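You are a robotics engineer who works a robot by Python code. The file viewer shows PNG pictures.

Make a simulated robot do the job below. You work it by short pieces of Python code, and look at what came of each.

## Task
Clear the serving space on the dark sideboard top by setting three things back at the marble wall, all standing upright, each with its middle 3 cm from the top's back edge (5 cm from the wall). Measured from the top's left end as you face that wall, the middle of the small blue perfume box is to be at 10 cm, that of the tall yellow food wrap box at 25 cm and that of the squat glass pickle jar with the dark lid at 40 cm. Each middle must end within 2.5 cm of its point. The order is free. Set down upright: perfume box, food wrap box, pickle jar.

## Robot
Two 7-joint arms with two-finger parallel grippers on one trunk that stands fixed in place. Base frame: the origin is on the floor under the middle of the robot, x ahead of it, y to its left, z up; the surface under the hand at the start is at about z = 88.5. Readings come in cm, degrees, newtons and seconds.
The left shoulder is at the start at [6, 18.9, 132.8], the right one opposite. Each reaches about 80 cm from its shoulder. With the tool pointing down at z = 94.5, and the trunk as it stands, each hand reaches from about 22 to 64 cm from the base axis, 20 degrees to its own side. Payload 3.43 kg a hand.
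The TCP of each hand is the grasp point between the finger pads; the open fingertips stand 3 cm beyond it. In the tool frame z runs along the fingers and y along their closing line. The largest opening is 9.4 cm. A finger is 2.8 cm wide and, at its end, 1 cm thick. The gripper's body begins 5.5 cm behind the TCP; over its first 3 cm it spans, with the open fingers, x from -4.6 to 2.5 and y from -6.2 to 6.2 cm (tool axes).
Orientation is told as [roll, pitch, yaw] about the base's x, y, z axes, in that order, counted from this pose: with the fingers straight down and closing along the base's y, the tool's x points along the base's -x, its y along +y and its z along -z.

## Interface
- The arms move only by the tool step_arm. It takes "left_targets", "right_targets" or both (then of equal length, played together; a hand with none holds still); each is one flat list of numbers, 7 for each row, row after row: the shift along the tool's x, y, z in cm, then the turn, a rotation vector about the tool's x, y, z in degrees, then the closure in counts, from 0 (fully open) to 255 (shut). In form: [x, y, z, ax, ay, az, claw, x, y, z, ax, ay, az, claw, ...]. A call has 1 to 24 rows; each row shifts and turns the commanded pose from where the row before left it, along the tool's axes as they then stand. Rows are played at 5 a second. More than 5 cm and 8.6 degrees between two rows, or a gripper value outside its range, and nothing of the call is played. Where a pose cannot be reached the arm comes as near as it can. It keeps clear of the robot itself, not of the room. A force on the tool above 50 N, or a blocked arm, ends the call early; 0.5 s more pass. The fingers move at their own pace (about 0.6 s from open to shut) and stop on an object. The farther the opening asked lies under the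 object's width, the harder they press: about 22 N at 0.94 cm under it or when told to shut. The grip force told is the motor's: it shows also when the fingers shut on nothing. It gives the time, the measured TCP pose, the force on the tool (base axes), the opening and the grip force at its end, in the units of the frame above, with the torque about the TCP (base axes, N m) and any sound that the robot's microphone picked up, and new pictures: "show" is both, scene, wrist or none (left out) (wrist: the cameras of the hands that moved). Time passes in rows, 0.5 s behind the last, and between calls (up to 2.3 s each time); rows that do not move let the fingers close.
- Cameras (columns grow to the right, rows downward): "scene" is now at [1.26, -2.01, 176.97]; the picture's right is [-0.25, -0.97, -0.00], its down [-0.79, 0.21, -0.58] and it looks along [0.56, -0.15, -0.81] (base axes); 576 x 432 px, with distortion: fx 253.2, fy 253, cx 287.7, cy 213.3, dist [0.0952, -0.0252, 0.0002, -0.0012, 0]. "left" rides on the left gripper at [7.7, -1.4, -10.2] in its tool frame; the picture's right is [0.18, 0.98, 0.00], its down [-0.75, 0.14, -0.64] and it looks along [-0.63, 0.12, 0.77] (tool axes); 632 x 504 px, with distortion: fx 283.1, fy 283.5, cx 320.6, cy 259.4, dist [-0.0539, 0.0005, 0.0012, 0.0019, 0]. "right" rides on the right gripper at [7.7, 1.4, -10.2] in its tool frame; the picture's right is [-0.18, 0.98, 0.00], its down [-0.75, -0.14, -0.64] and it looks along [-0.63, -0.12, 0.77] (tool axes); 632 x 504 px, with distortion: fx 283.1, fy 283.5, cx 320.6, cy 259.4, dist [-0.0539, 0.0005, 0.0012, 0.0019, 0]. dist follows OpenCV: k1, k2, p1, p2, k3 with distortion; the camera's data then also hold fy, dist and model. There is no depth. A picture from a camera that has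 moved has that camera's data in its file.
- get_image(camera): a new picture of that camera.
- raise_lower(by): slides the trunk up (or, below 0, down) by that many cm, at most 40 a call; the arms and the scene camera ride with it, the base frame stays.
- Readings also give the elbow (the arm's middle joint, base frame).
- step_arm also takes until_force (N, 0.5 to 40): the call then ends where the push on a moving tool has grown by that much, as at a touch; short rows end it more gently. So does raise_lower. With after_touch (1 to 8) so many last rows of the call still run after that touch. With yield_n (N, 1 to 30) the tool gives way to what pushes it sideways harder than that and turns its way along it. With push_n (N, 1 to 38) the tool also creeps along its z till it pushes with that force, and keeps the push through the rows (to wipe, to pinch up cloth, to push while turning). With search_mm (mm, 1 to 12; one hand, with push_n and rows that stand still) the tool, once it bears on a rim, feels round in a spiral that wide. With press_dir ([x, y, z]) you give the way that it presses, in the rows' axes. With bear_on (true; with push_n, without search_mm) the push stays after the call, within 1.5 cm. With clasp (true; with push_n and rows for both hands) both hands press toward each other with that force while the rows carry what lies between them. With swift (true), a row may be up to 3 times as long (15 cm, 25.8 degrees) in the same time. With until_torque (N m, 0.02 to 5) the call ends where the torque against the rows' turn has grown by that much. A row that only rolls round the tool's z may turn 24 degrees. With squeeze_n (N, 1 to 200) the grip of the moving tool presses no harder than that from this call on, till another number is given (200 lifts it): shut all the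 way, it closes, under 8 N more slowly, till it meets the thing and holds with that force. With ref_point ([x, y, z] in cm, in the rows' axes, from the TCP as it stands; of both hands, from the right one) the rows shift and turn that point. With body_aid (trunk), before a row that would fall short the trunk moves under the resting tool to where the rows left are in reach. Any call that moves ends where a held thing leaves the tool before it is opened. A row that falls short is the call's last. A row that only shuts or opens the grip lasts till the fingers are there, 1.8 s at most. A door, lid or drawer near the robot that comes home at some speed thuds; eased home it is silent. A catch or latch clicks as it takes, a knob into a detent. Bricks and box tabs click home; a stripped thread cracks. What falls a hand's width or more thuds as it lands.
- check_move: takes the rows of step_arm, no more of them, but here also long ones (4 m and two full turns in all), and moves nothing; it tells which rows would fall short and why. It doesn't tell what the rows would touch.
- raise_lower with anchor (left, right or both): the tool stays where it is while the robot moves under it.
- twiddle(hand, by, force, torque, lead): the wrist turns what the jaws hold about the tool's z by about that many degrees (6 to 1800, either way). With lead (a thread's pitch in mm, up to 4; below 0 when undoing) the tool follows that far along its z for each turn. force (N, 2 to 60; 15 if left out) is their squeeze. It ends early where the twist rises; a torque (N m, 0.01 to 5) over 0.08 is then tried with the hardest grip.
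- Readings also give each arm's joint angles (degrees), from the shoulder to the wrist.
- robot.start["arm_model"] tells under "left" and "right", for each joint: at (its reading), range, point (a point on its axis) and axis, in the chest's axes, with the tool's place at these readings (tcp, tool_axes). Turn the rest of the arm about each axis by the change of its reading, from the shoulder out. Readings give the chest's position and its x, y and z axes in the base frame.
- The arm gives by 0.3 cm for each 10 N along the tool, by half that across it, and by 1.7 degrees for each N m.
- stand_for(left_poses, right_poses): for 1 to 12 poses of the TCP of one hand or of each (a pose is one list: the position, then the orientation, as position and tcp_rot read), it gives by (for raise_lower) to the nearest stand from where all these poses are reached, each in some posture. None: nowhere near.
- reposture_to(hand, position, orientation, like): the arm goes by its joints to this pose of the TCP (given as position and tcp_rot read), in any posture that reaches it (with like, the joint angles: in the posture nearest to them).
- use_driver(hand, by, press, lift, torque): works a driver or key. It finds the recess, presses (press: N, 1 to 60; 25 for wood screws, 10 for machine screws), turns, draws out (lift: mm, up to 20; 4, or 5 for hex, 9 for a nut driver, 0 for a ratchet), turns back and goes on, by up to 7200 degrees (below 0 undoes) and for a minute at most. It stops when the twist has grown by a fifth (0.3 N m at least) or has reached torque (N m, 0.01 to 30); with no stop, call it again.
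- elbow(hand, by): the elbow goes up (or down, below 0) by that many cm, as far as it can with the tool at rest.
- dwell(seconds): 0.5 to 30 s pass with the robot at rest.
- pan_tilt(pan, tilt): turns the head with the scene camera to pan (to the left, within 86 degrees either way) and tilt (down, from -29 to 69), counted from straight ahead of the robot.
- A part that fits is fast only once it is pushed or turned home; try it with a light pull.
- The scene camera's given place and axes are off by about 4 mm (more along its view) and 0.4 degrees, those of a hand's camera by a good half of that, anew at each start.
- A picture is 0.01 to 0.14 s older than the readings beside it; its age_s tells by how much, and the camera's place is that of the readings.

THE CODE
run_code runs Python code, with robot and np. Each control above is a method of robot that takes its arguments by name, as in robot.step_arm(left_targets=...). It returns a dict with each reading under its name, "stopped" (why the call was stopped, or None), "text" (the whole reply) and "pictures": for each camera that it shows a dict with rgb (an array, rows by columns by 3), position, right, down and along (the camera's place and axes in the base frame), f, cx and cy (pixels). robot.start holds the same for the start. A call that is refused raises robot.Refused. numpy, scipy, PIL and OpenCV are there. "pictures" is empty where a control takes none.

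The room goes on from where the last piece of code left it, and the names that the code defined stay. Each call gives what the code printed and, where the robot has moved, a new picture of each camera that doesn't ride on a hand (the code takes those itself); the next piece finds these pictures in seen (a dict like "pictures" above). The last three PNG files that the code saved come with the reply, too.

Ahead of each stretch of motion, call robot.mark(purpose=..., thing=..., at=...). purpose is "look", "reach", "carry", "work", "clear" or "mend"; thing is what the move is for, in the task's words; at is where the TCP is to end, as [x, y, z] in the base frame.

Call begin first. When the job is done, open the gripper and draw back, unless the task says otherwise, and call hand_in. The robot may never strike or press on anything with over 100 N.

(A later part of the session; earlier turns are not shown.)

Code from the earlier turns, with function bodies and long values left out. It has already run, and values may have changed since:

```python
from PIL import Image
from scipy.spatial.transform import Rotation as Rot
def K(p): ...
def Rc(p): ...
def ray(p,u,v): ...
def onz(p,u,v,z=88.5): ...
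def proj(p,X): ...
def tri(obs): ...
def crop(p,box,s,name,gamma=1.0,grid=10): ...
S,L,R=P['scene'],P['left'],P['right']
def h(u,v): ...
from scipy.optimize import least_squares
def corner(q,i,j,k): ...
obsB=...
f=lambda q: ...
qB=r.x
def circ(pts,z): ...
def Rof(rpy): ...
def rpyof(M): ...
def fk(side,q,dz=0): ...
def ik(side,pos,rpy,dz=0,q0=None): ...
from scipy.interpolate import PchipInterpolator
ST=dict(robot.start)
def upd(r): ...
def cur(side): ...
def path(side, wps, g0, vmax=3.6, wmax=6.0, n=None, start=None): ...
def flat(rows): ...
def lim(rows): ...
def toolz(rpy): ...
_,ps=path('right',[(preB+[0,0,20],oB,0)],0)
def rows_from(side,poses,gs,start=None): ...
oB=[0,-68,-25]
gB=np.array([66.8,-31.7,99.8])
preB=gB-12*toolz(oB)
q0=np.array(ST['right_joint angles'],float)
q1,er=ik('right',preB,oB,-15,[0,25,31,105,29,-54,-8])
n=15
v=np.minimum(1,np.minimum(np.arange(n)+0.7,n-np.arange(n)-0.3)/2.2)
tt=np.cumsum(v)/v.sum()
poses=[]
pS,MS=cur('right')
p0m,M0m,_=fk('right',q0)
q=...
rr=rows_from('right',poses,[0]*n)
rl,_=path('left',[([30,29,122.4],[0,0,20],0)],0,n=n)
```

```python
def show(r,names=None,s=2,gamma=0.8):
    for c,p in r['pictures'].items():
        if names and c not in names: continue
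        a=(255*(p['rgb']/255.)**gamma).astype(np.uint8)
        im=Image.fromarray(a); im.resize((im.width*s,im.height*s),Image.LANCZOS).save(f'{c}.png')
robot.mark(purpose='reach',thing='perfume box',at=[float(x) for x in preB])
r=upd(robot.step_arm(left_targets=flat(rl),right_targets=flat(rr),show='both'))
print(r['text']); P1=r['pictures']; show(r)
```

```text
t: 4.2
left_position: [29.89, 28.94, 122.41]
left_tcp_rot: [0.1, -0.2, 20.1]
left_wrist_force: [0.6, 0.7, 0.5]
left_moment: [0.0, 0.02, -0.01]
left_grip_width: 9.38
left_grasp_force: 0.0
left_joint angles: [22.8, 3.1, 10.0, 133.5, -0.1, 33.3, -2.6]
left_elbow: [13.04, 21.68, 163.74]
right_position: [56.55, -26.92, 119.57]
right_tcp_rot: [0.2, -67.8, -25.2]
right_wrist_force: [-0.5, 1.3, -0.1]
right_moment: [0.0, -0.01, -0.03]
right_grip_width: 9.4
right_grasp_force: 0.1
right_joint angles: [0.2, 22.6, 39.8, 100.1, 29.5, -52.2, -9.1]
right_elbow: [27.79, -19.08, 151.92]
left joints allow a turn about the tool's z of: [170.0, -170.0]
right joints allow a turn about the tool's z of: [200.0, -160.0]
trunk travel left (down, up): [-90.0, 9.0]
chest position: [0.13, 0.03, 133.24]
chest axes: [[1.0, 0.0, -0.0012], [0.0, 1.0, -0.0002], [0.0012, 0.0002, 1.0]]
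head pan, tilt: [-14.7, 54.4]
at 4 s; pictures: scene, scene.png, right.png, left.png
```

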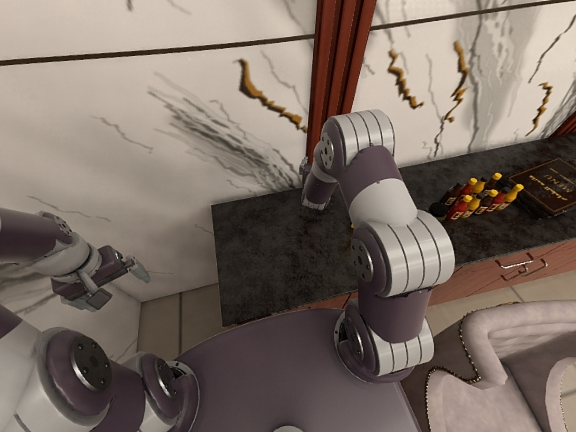

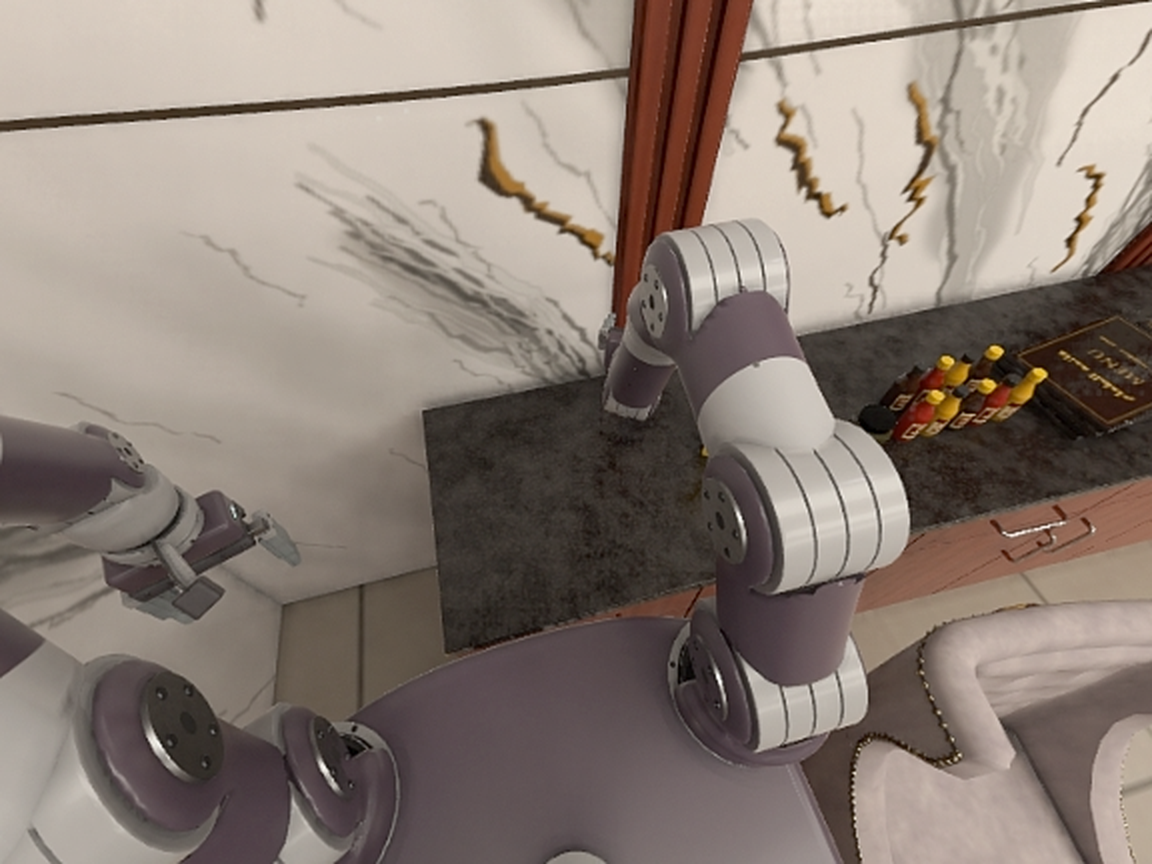

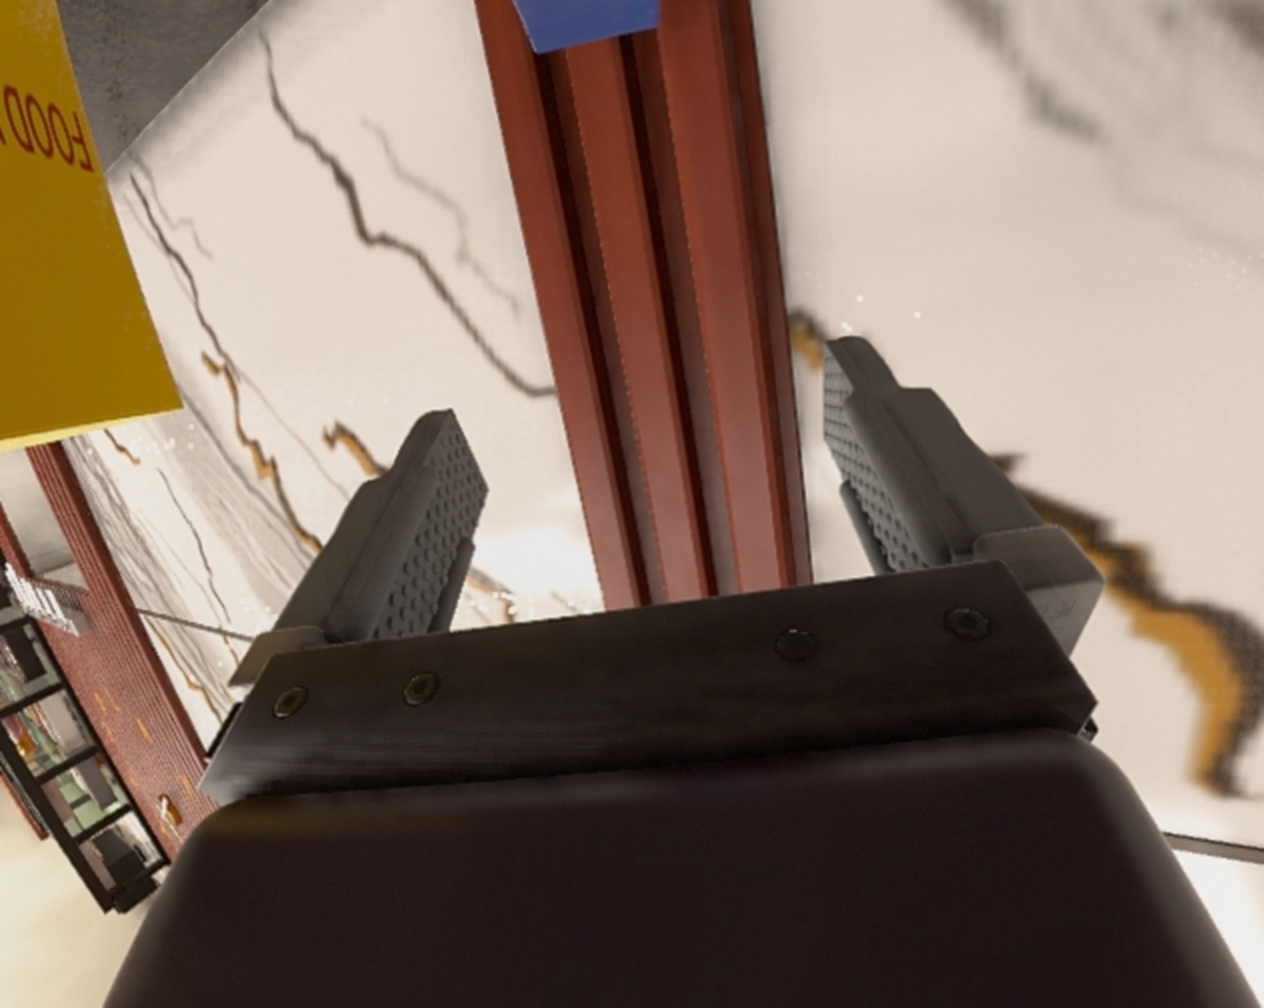

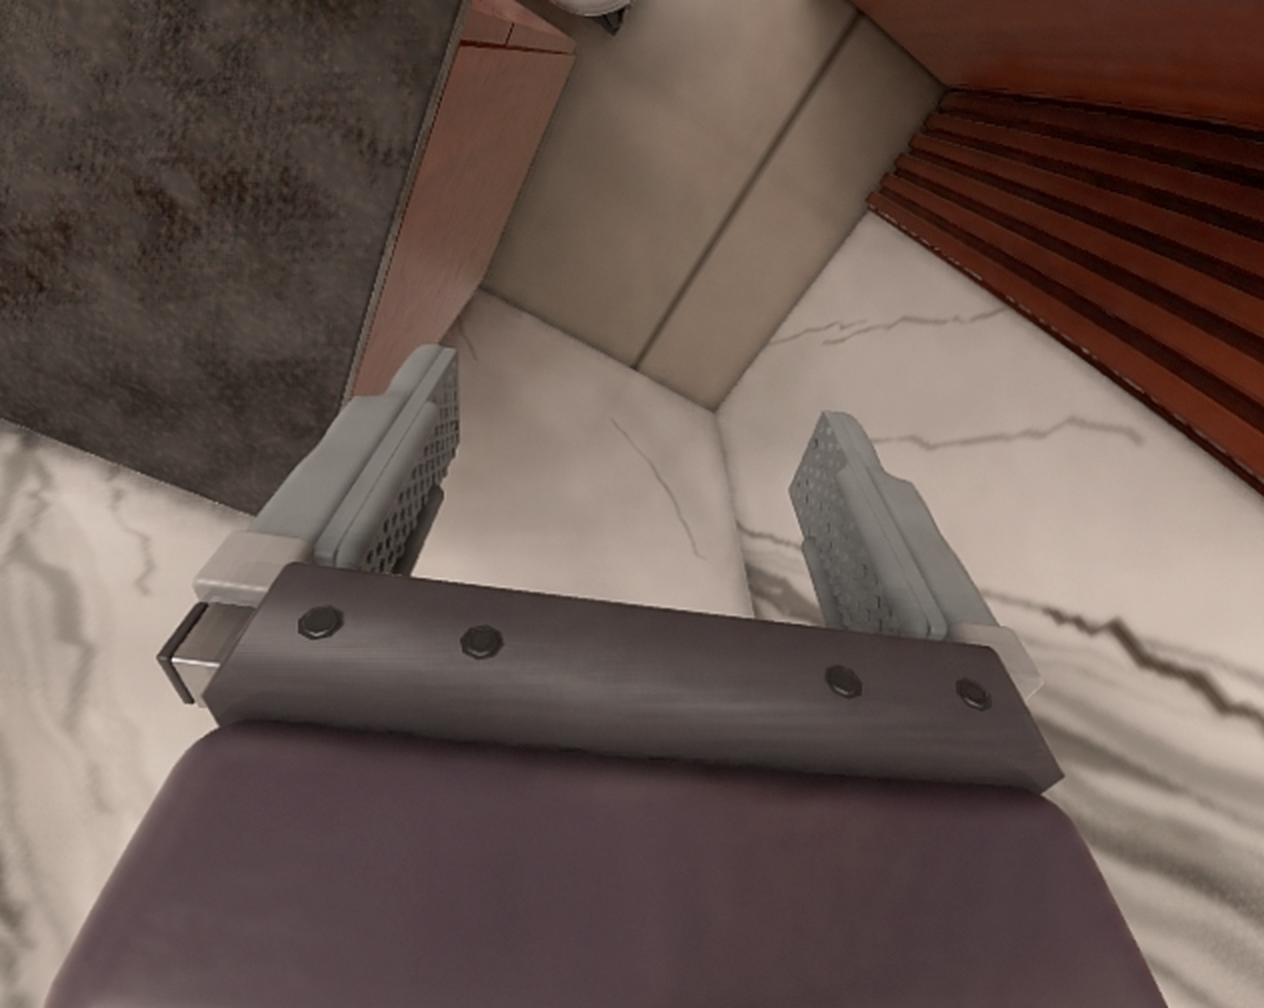

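```python
robot.mark(purpose='reach',thing='perfume box',at=[float(x) for x in preB])
r=upd(robot.raise_lower(by=-15.3)); print(r['text'])
P2={}
for c in ['right','scene','left']:
    r=upd(robot.get_image(camera=c)); P2[c]=r['pictures'][c]
show({'pictures':P2})
```

```text
t: 6.9
left_position: [29.76, 28.9, 107.22]
left_tcp_rot: [0.1, -0.2, 20.1]
left_wrist_force: [0.9, 0.1, -0.1]
left_moment: [-0.05, 0.0, -0.01]
left_grip_width: 9.38
left_grasp_force: 0.0
left_joint angles: [22.9, 2.3, 10.5, 132.9, -0.1, 34.1, -2.7]
left_elbow: [12.87, 21.78, 148.53]
right_position: [56.5, -27.03, 104.18]
right_tcp_rot: [0.2, -67.8, -25.2]
right_wrist_force: [0.2, 0.3, 0.9]
right_moment: [-0.01, 0.0, 0.02]
right_grip_width: 9.4
right_grasp_force: 0.2
right_joint angles: [0.1, 23.4, 37.8, 101.5, 29.5, -52.4, -9.0]
right_elbow: [28.05, -19.19, 136.9]
trunk travel left (down, up): [-74.7, 24.3]
chest position: [0.18, -0.14, 117.59]
chest axes: [[1.0, 0.0, -0.001], [0.0, 1.0, -0.0002], [0.001, 0.0002, 1.0]]
head pan, tilt: [-14.7, 54.4]
at 7 s; pictures: scene, right.png, scene.png, left.png
```

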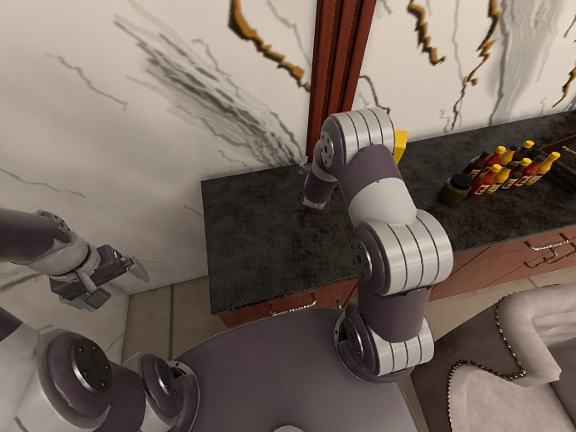

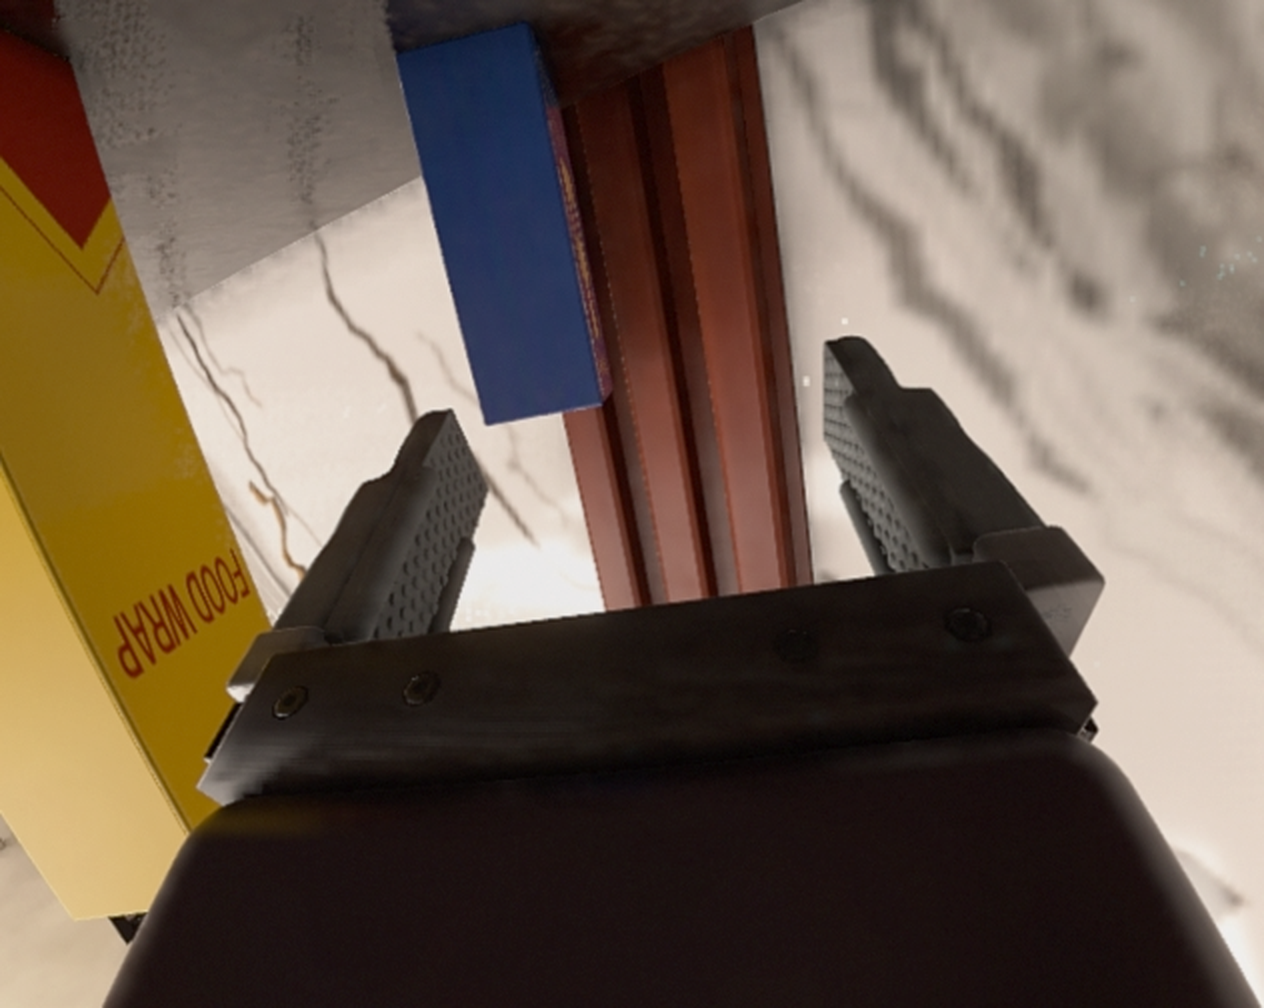

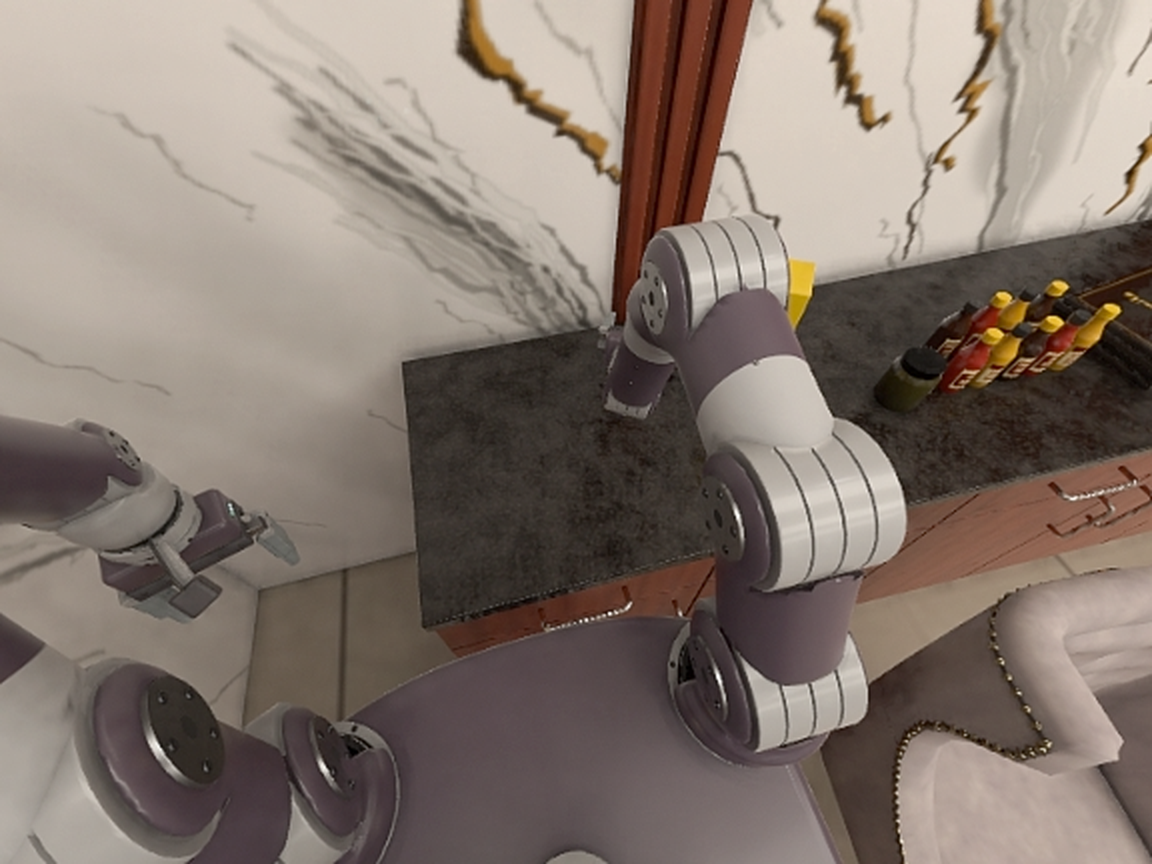

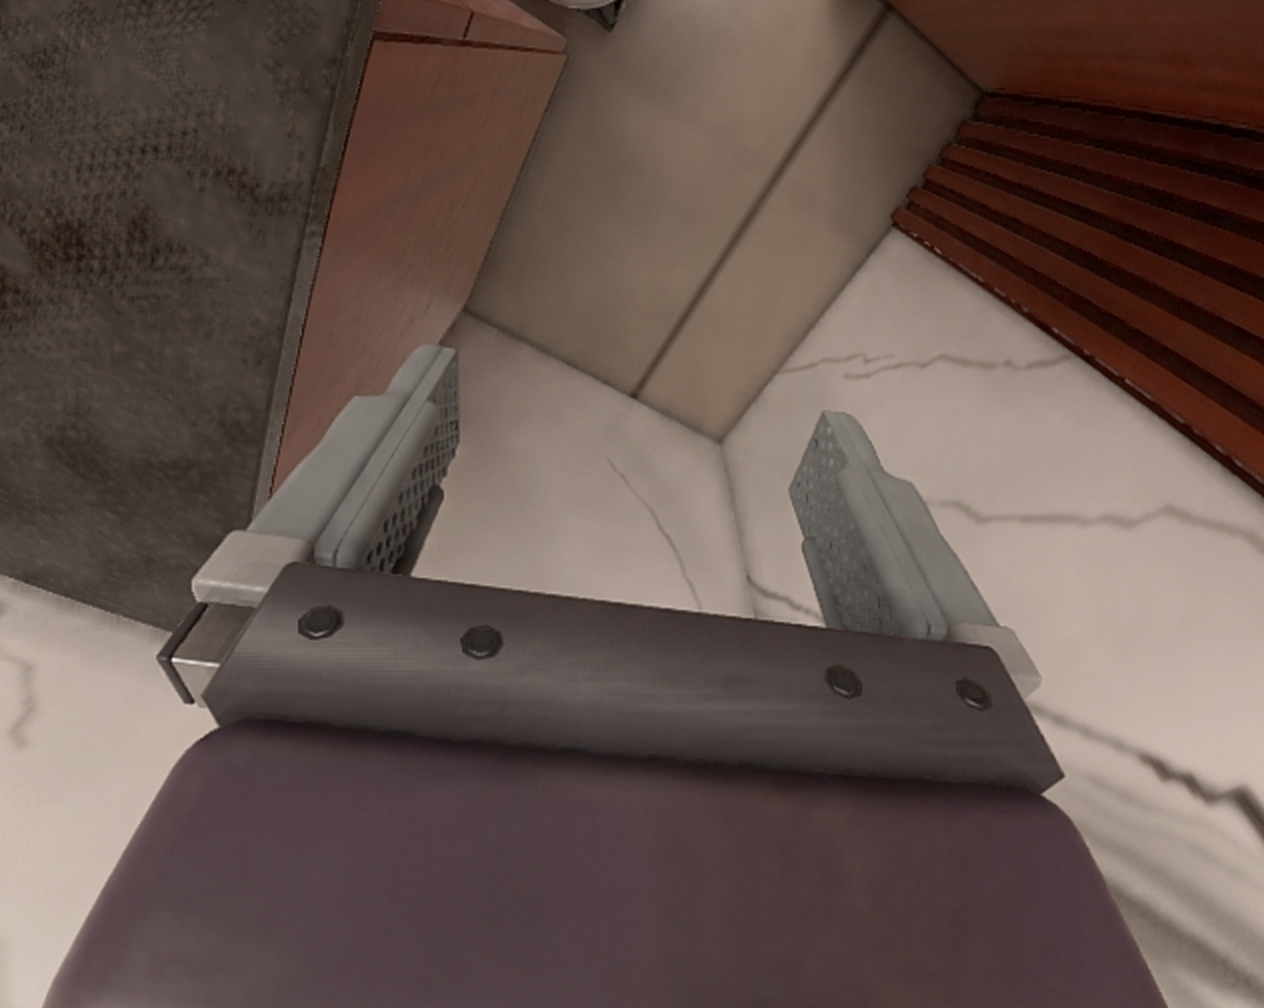

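```python
R1,R2,S2=P1['right'],P2['right'],P2['scene']
obsB2=obsB+[(R2,(-1,-1,0),h(398,55)),(R2,(-1,1,0),h(527,22)),(R2,(-1,-1,1),h(486,425)),(R2,(-1,1,1),h(602,405)),(R2,(1,1,1),h(612,388)),(R1,(1,-1,1),h(537,53)),(R1,(1,1,1),h(660,27))]
def fit(obs,q0,zfree=False):
    def f(q): return np.concatenate([(proj(p,corner(q[:6],*c)+[0,0,q[6] if zfree else 0])[0]-np.array(uv))*(0.5 if p['f']<260 else 1) for p,c,uv in obs])
    r=least_squares(f,list(q0)+([0] if zfree else [])); return r.x,r.fun.reshape(-1,2)
qB,res=fit(obsB2,qB[:6],True); print(qB);print(res.T)
print(fit(obsB2,qB[:6])[0])
obsY=[(L,(-1,-1,0),(35,132.3)),(L,(-1,1,0),(70.7,156)),(L,(1,1,0),(61,186)),(R,(-1,-1,0),(240.5,225.5)),(R,(-1,1,0),(273.3,236)),(R2,(1,1,0),h(70,61)),(R1,(1,1,1),h(182,409)),(R2,(-1,-1,1),h(76,919))]
qY,res=fit(obsY,[50.5,-45,-32,6.5,5.7,30],True); print(qY);print(res.T)
print(proj(S2,corner(qY[:6],1,-1,1)),proj(S2,corner(qY[:6],-1,-1,1)), h(815,262),h(812,294))
print('pillar-left base',onz(R2,*h(752,24)),'back',onz(R2,*h(805,0)),onz(R2,*h(420,177)),onz(R2,*h(160,322)),onz(R2,*h(570,105)))
print('corner',onz(S2,*h(402,361)),onz(S2,*h(423,628)), tri([(S2,*h(402,361)),(S,*h(422,409)),(L,*h(711,603))]))
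crop(S2,(425,130,510,215),10,'a.png',0.6)
crop(R2,(180,0,420,230),4,'b.png',0.6,20)
```

```text
[ 65.74 -33.55 -18.98  12.69   3.39  10.35   3.88]
[[  4.09   1.92   4.08   1.12   2.57  -0.19 -17.41  -9.23  -0.74  -4.61
  -11.09   9.11   2.41   7.97   1.83  25.98   1.31 -24.89]
 [  1.61   1.15   5.64   4.78   0.84   0.04  -6.28 -23.18   1.18   0.51
   -0.61  -0.12  -3.52   1.24   2.86  -6.51   0.23   2.45]]
[ 68.28 -35.49  -9.03   7.69   4.09  14.18]
[ 50.77 -45.3  -33.14   7.23   5.69  27.13  -0.15]
[[ 0.1  -0.66 -1.46  0.66 -0.62 -0.41  1.09 -0.73]
 [ 0.37 -0.56 -0.24  2.23  1.94 -1.17 -0.65  0.83]]
[[405.67 131.37]] [[403.51 147.78]] (407.25, 130.75) (405.75, 146.75)
pillar-left base [ 74.52 -28.23  88.5 ] back [ 74.36 -25.88  88.5 ] [ 74.52 -49.96  88.5 ] [ 76.18 -97.53  88.5 ] [ 74.53 -38.1   88.5 ]
corner [75.62 13.44 88.5 ] [24.59 13.56 88.5 ] (array([75.08, 13.45, 88.63]), [array([-0. ,  0.8]), array([-0.4,  0.7]), array([-1.6,  2.1])])
at 7 s; pictures: a.png, b.png
```

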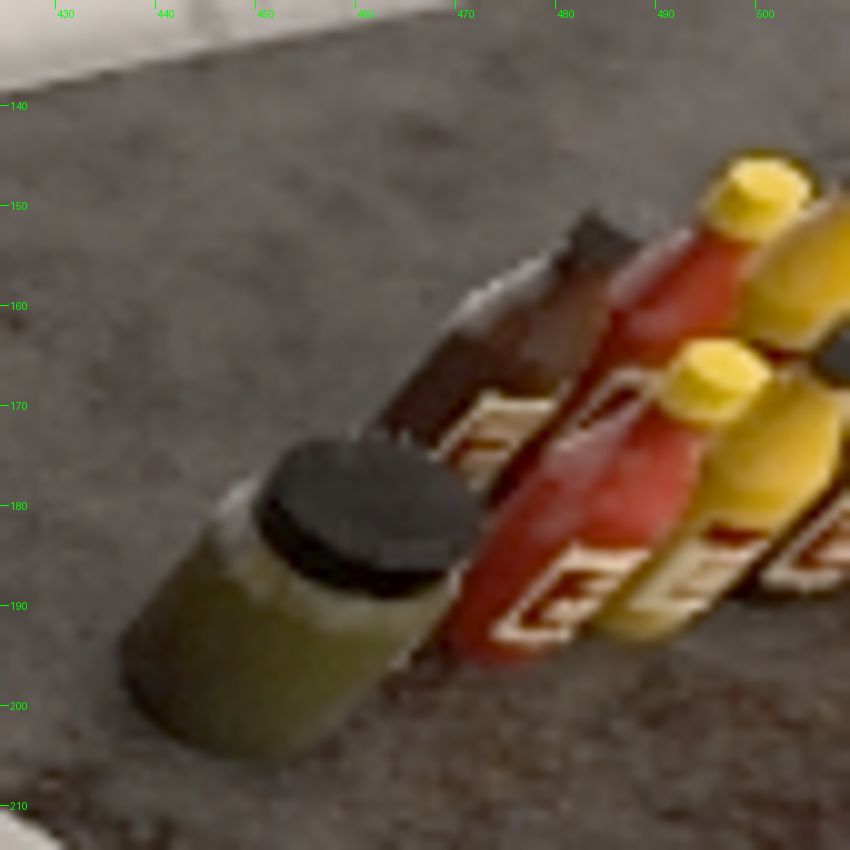

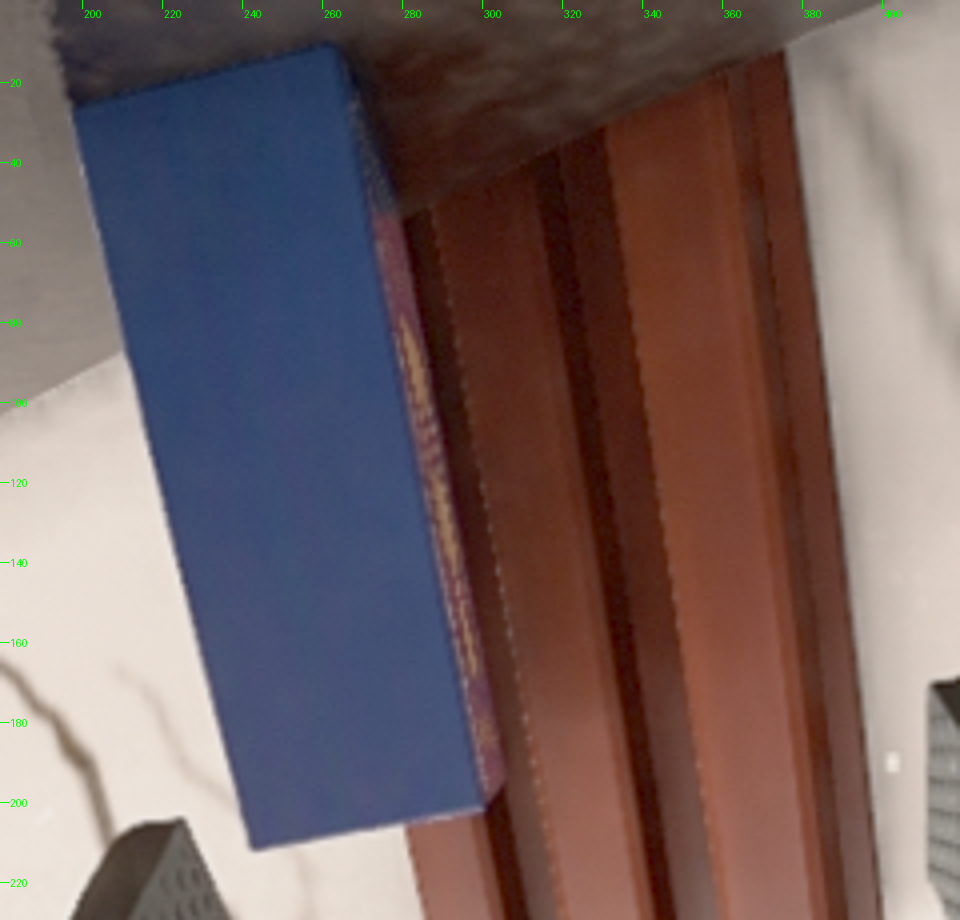

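```python
from PIL import ImageDraw
def overlay(p,qs,name,s=2,gamma=0.7,box=None):
    a=(255*(p['rgb']/255.)**gamma).astype(np.uint8); im=Image.fromarray(a); im=im.resize((im.width*s,im.height*s),Image.BICUBIC); d=ImageDraw.Draw(im)
    for q in qs:
        C=[(i,j,k) for i in(-1,1) for j in(-1,1) for k in(0,1)]
        for a_ in C:
            for b_ in C:
                if a_<b_ and sum(x!=y for x,y in zip(a_,b_))==1:
                    X=np.linspace(corner(q,*a_),corner(q,*b_),8); uv=(proj(p,X)+0.5)*s
                    d.line([tuple(x) for x in uv],fill=(0,255,0))
    if box: im=im.crop([b*s for b in box])
    im.save(name)
qB0=fit(obsB,[67,-31,-20,6,5,13])[0]; print(qB0)
overlay(R2,[qB0,qY[:6]],'a.png'); overlay(R1,[qB0,qY[:6]],'b.png')
print(onz(R2,*h(398,55)),onz(R2,*h(527,22)))
print(R2['position'],R1['position'])
```

```text
[ 67.63 -32.1  -26.87   7.59   5.17  14.99]
[ 64.5  -39.21  88.5 ] [ 66.88 -34.58  88.5 ]
[ 46.09 -20.38 101.01] [ 45.98 -20.41 116.37]
at 7 s; pictures: a.png, b.png
```

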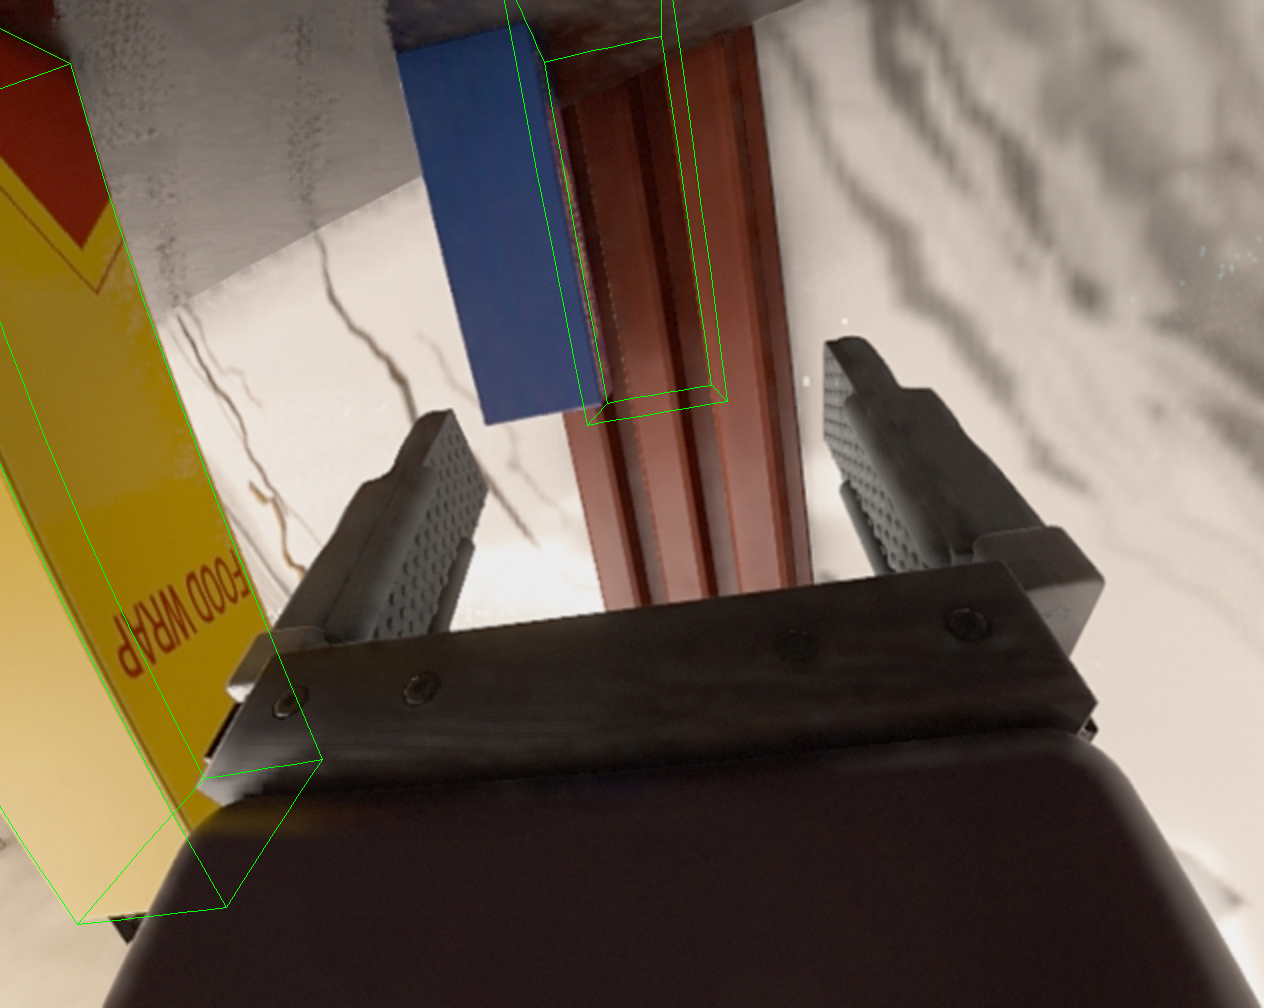

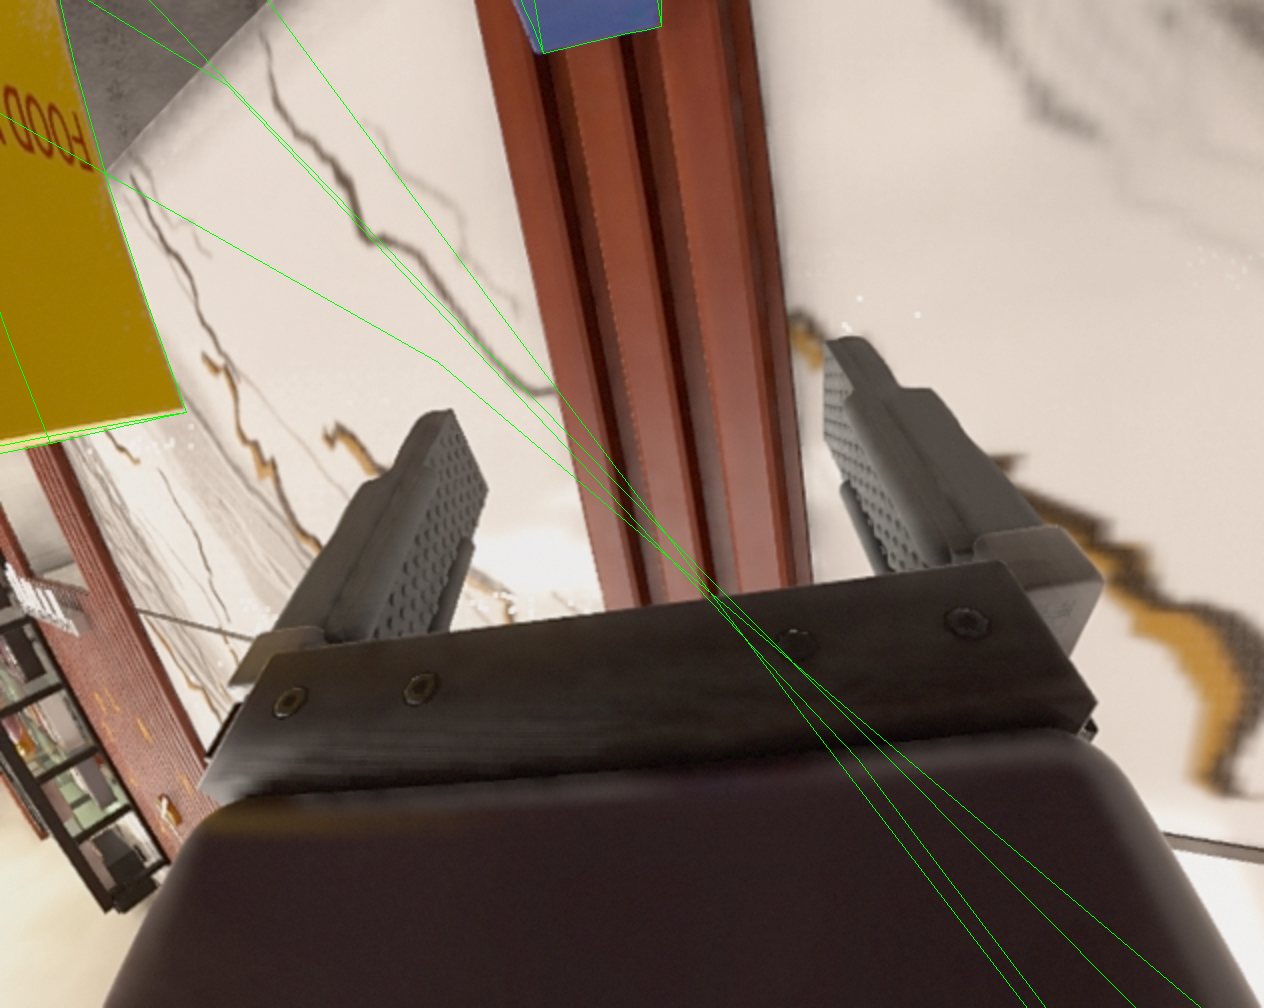

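```python
r=upd(robot.get_image(camera='right')); R3=r['pictures']['right']; print(r['text'])
print(np.abs(R3['rgb'].astype(int)-R2['rgb']).mean())
ob=[(R2,(-1,-1,0),(197.6,26)),(R2,(-1,1,0),(263,9.7)),(R2,(-1,-1,1),(242,212)),(R2,(-1,1,1),(300.8,201.5)),(R2,(1,1,1),(305.7,193.5)),(R2,(1,1,0),(278,48))]
def f(q): return np.concatenate([proj(p,corner(q,*c))[0]-np.array(uv) for p,c,uv in ob]+[3*(q[3:]-[7.6,5.1,14.9])])
rr_=least_squares(f,[68,-38,-27,7.6,5.1,15]); qB=rr_.x; print(qB,rr_.fun)
overlay(R3,[qB],'a.png')
```

```text
taken
3.821358457236622
[ 68.78 -38.5  -28.27   7.36   5.25  14.66] [ 0.18 -0.34  0.65 -0.22 -0.21 -0.15 -1.04 -0.15 -0.31  1.    0.66  0.5
 -0.72  0.44 -0.72]
at 7 s; pictures: a.png
```

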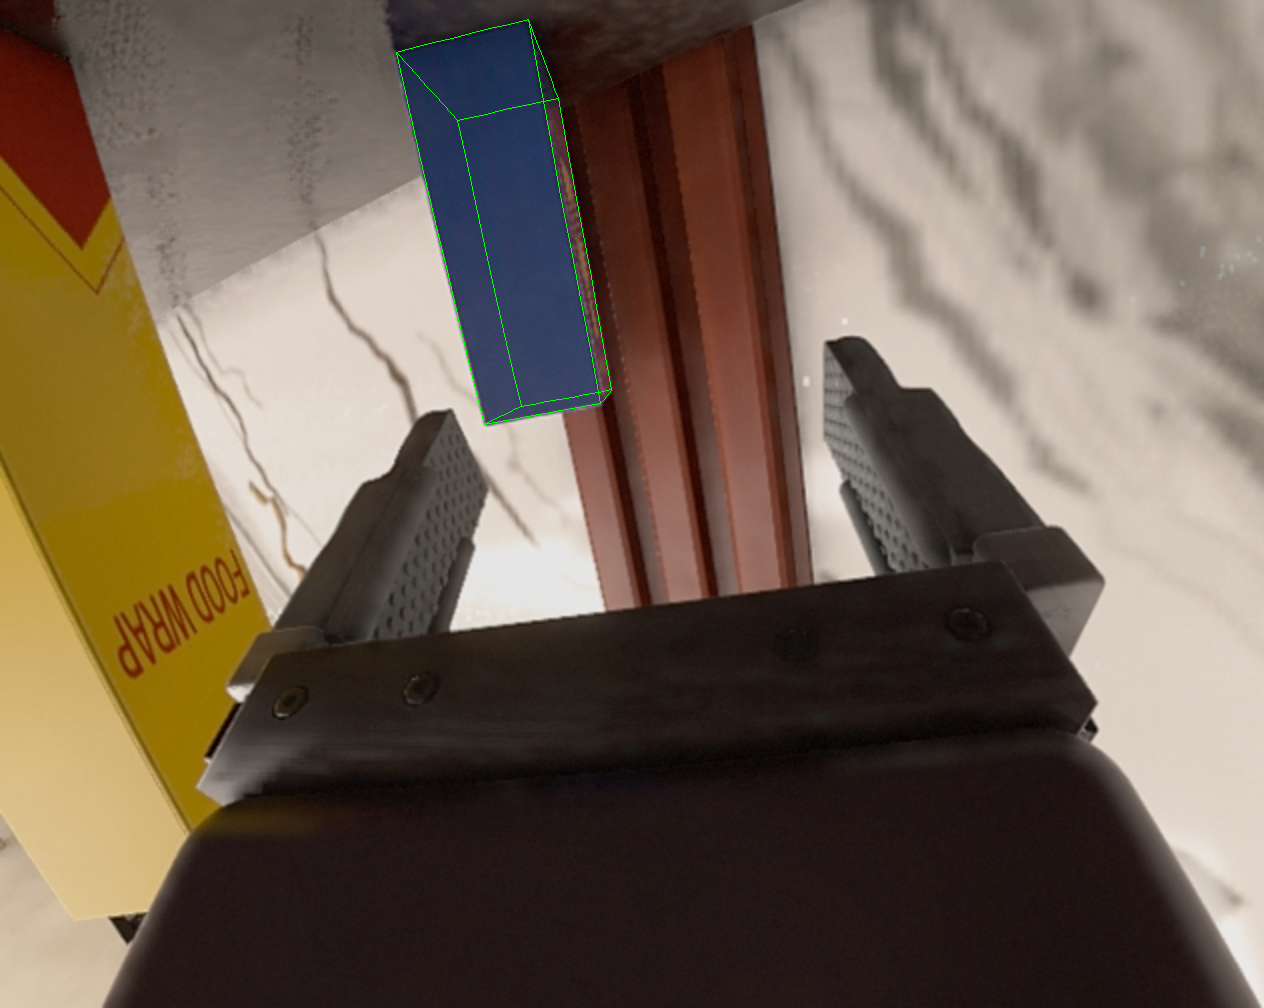

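```python
oB=[0,-68,-27.5]; gB=np.array([68.1,-38.15,99.6]); viaB=gB-8*toolz(oB)
rr,ps=path('right',[(viaB,oB,0),(gB,oB,0)],0,vmax=2.2)
for p,e in ps: print(p,e)
print(lim(rr)); c=robot.check_move(right_targets=flat(rr))['text']; print(c)
if 'every row' in c:
    robot.mark(purpose='reach',thing='perfume box',at=[float(x) for x in gB])
    r=upd(robot.step_arm(right_targets=flat(rr),show='both')); print(r['text']); P3=r['pictures']
    overlay(P3['right'],[qB],'a.png')
```

```text
[ 56.77 -27.72 104.13] [  0.18 -67.82 -25.45]
[ 57.49 -29.33 103.96] [  0.13 -67.87 -26.05]
[ 58.57 -31.24 103.64] [  0.07 -67.93 -26.73]
[ 59.78 -32.92 103.22] [  0.02 -67.98 -27.23]
[ 61.09 -34.34 102.75] [  0.   -68.   -27.48]
[ 62.53 -35.52 102.21] [  0.  -68.  -27.5]
[ 64.16 -36.56 101.49] [  0.  -68.  -27.5]
[ 65.97 -37.44 100.64] [  0.  -68.  -27.5]
[ 67.46 -37.97  99.91] [  0.  -68.  -27.5]
[ 68.1  -38.15  99.6 ] [  0.  -68.  -27.5]
(10, np.float64(2.21), np.float64(0.73))
every row is in reach
t: 9.3
left_position: [29.79, 28.86, 107.19]
left_tcp_rot: [0.1, -0.2, 20.1]
left_wrist_force: [-1.1, 0.7, -0.4]
left_moment: [0.02, -0.01, 0.03]
left_grip_width: 9.38
left_grasp_force: 0.1
left_joint angles: [22.9, 2.2, 10.5, 133.1, 0.0, 34.0, -2.8]
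left_elbow: [12.86, 21.75, 148.6]
right_position: [68.14, -37.91, 99.54]
right_tcp_rot: [0.0, -67.9, -27.3]
right_wrist_force: [-0.2, 0.7, 0.0]
right_moment: [-0.01, -0.02, 0.0]
right_grip_width: 9.4
right_grasp_force: 0.1
right_joint angles: [13.0, 50.7, 26.1, 69.9, 22.8, -36.4, -13.2]
right_elbow: [33.89, -25.17, 128.17]
right joints allow a turn about the tool's z of: [190.0, -160.0]
trunk travel left (down, up): [-74.7, 24.3]
chest position: [0.22, 0.06, 117.62]
chest axes: [[1.0, 0.0, -0.0018], [0.0, 1.0, 0.0002], [0.0018, -0.0002, 1.0]]
head pan, tilt: [-14.7, 54.4]
at 9 s; pictures: scene, a.png
```

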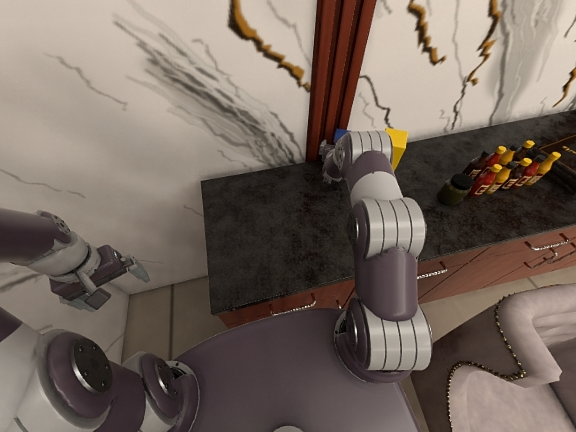

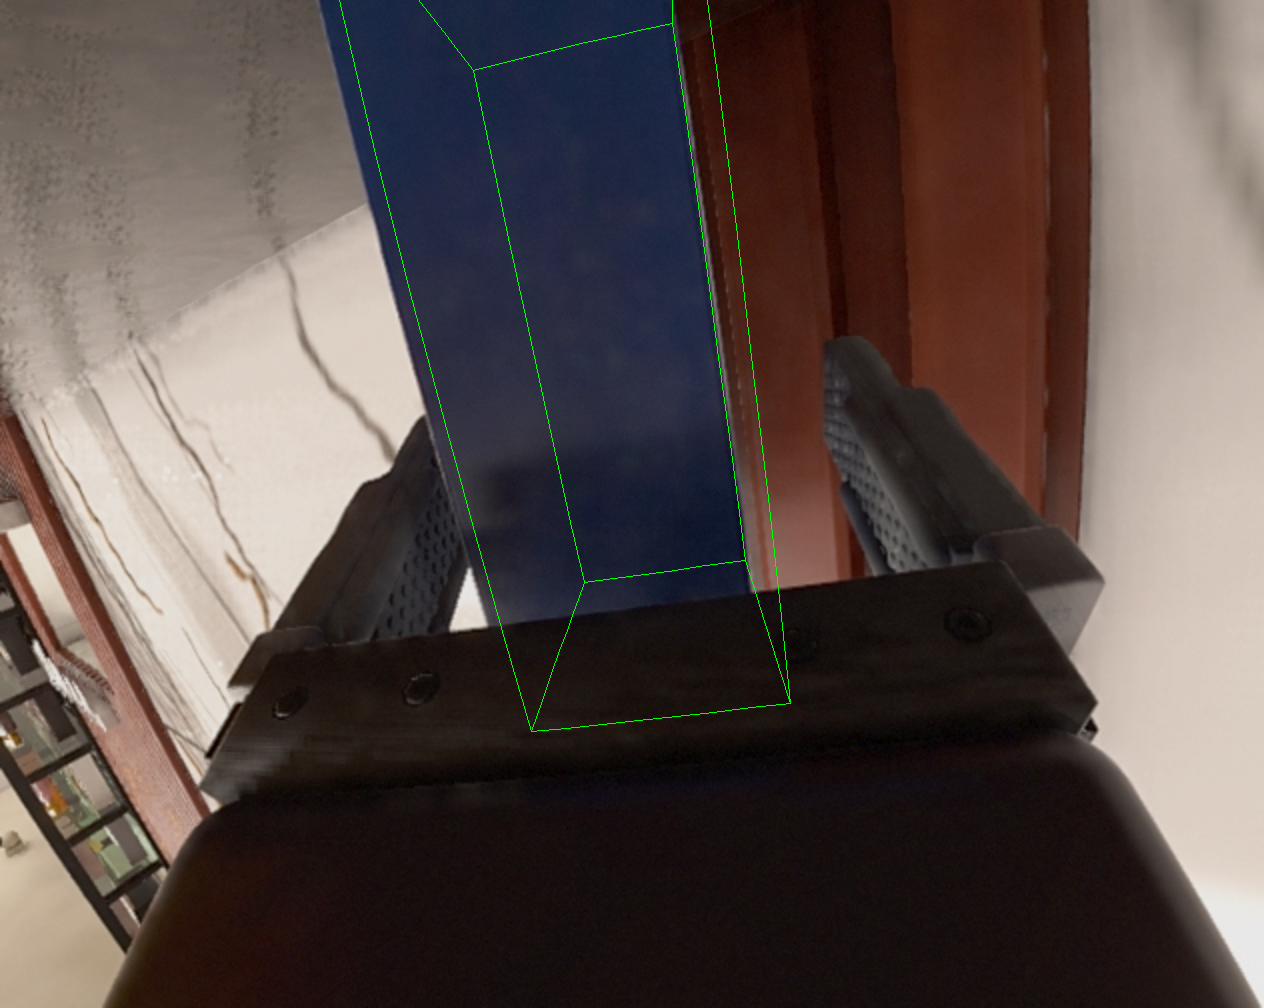

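```python
robot.mark(purpose='reach',thing='perfume box',at=[67.9,-38.35,99.55])
r=upd(robot.step_arm(right_targets=[0,-0.5,0,0,0,0,60, 0,0,0,0,0,0,255],squeeze_n=18,show='wrist')); print(r['text']); P4=r['pictures']
overlay(P4['right'],[qB],'a.png')
```

```text
t: 10.7
left_position: [29.78, 28.85, 107.19]
left_tcp_rot: [0.1, -0.2, 20.1]
left_wrist_force: [-0.3, 0.4, 0.3]
left_moment: [0.0, 0.01, -0.01]
left_grip_width: 9.38
left_grasp_force: 0.1
left_joint angles: [22.9, 2.3, 10.5, 133.0, -0.1, 34.0, -2.8]
left_elbow: [12.86, 21.75, 148.6]
right_position: [68.06, -38.41, 99.61]
right_tcp_rot: [0.1, -68.0, -27.4]
right_wrist_force: [0.0, -0.5, 0.8]
right_moment: [-0.03, -0.02, -0.01]
right_grip_width: 5.98
right_grasp_force: 17.2
right_joint angles: [13.6, 50.6, 26.2, 69.9, 21.8, -36.3, -12.6]
right_elbow: [33.63, -25.71, 127.88]
right joints allow a turn about the tool's z of: [190.0, -160.0]
trunk travel left (down, up): [-74.7, 24.3]
chest position: [0.19, 0.05, 117.62]
chest axes: [[1.0, 0.0, -0.0015], [0.0001, 1.0, 0.0003], [0.0015, -0.0003, 1.0]]
head pan, tilt: [-14.7, 54.4]
at 11 s; pictures: scene, a.png
```

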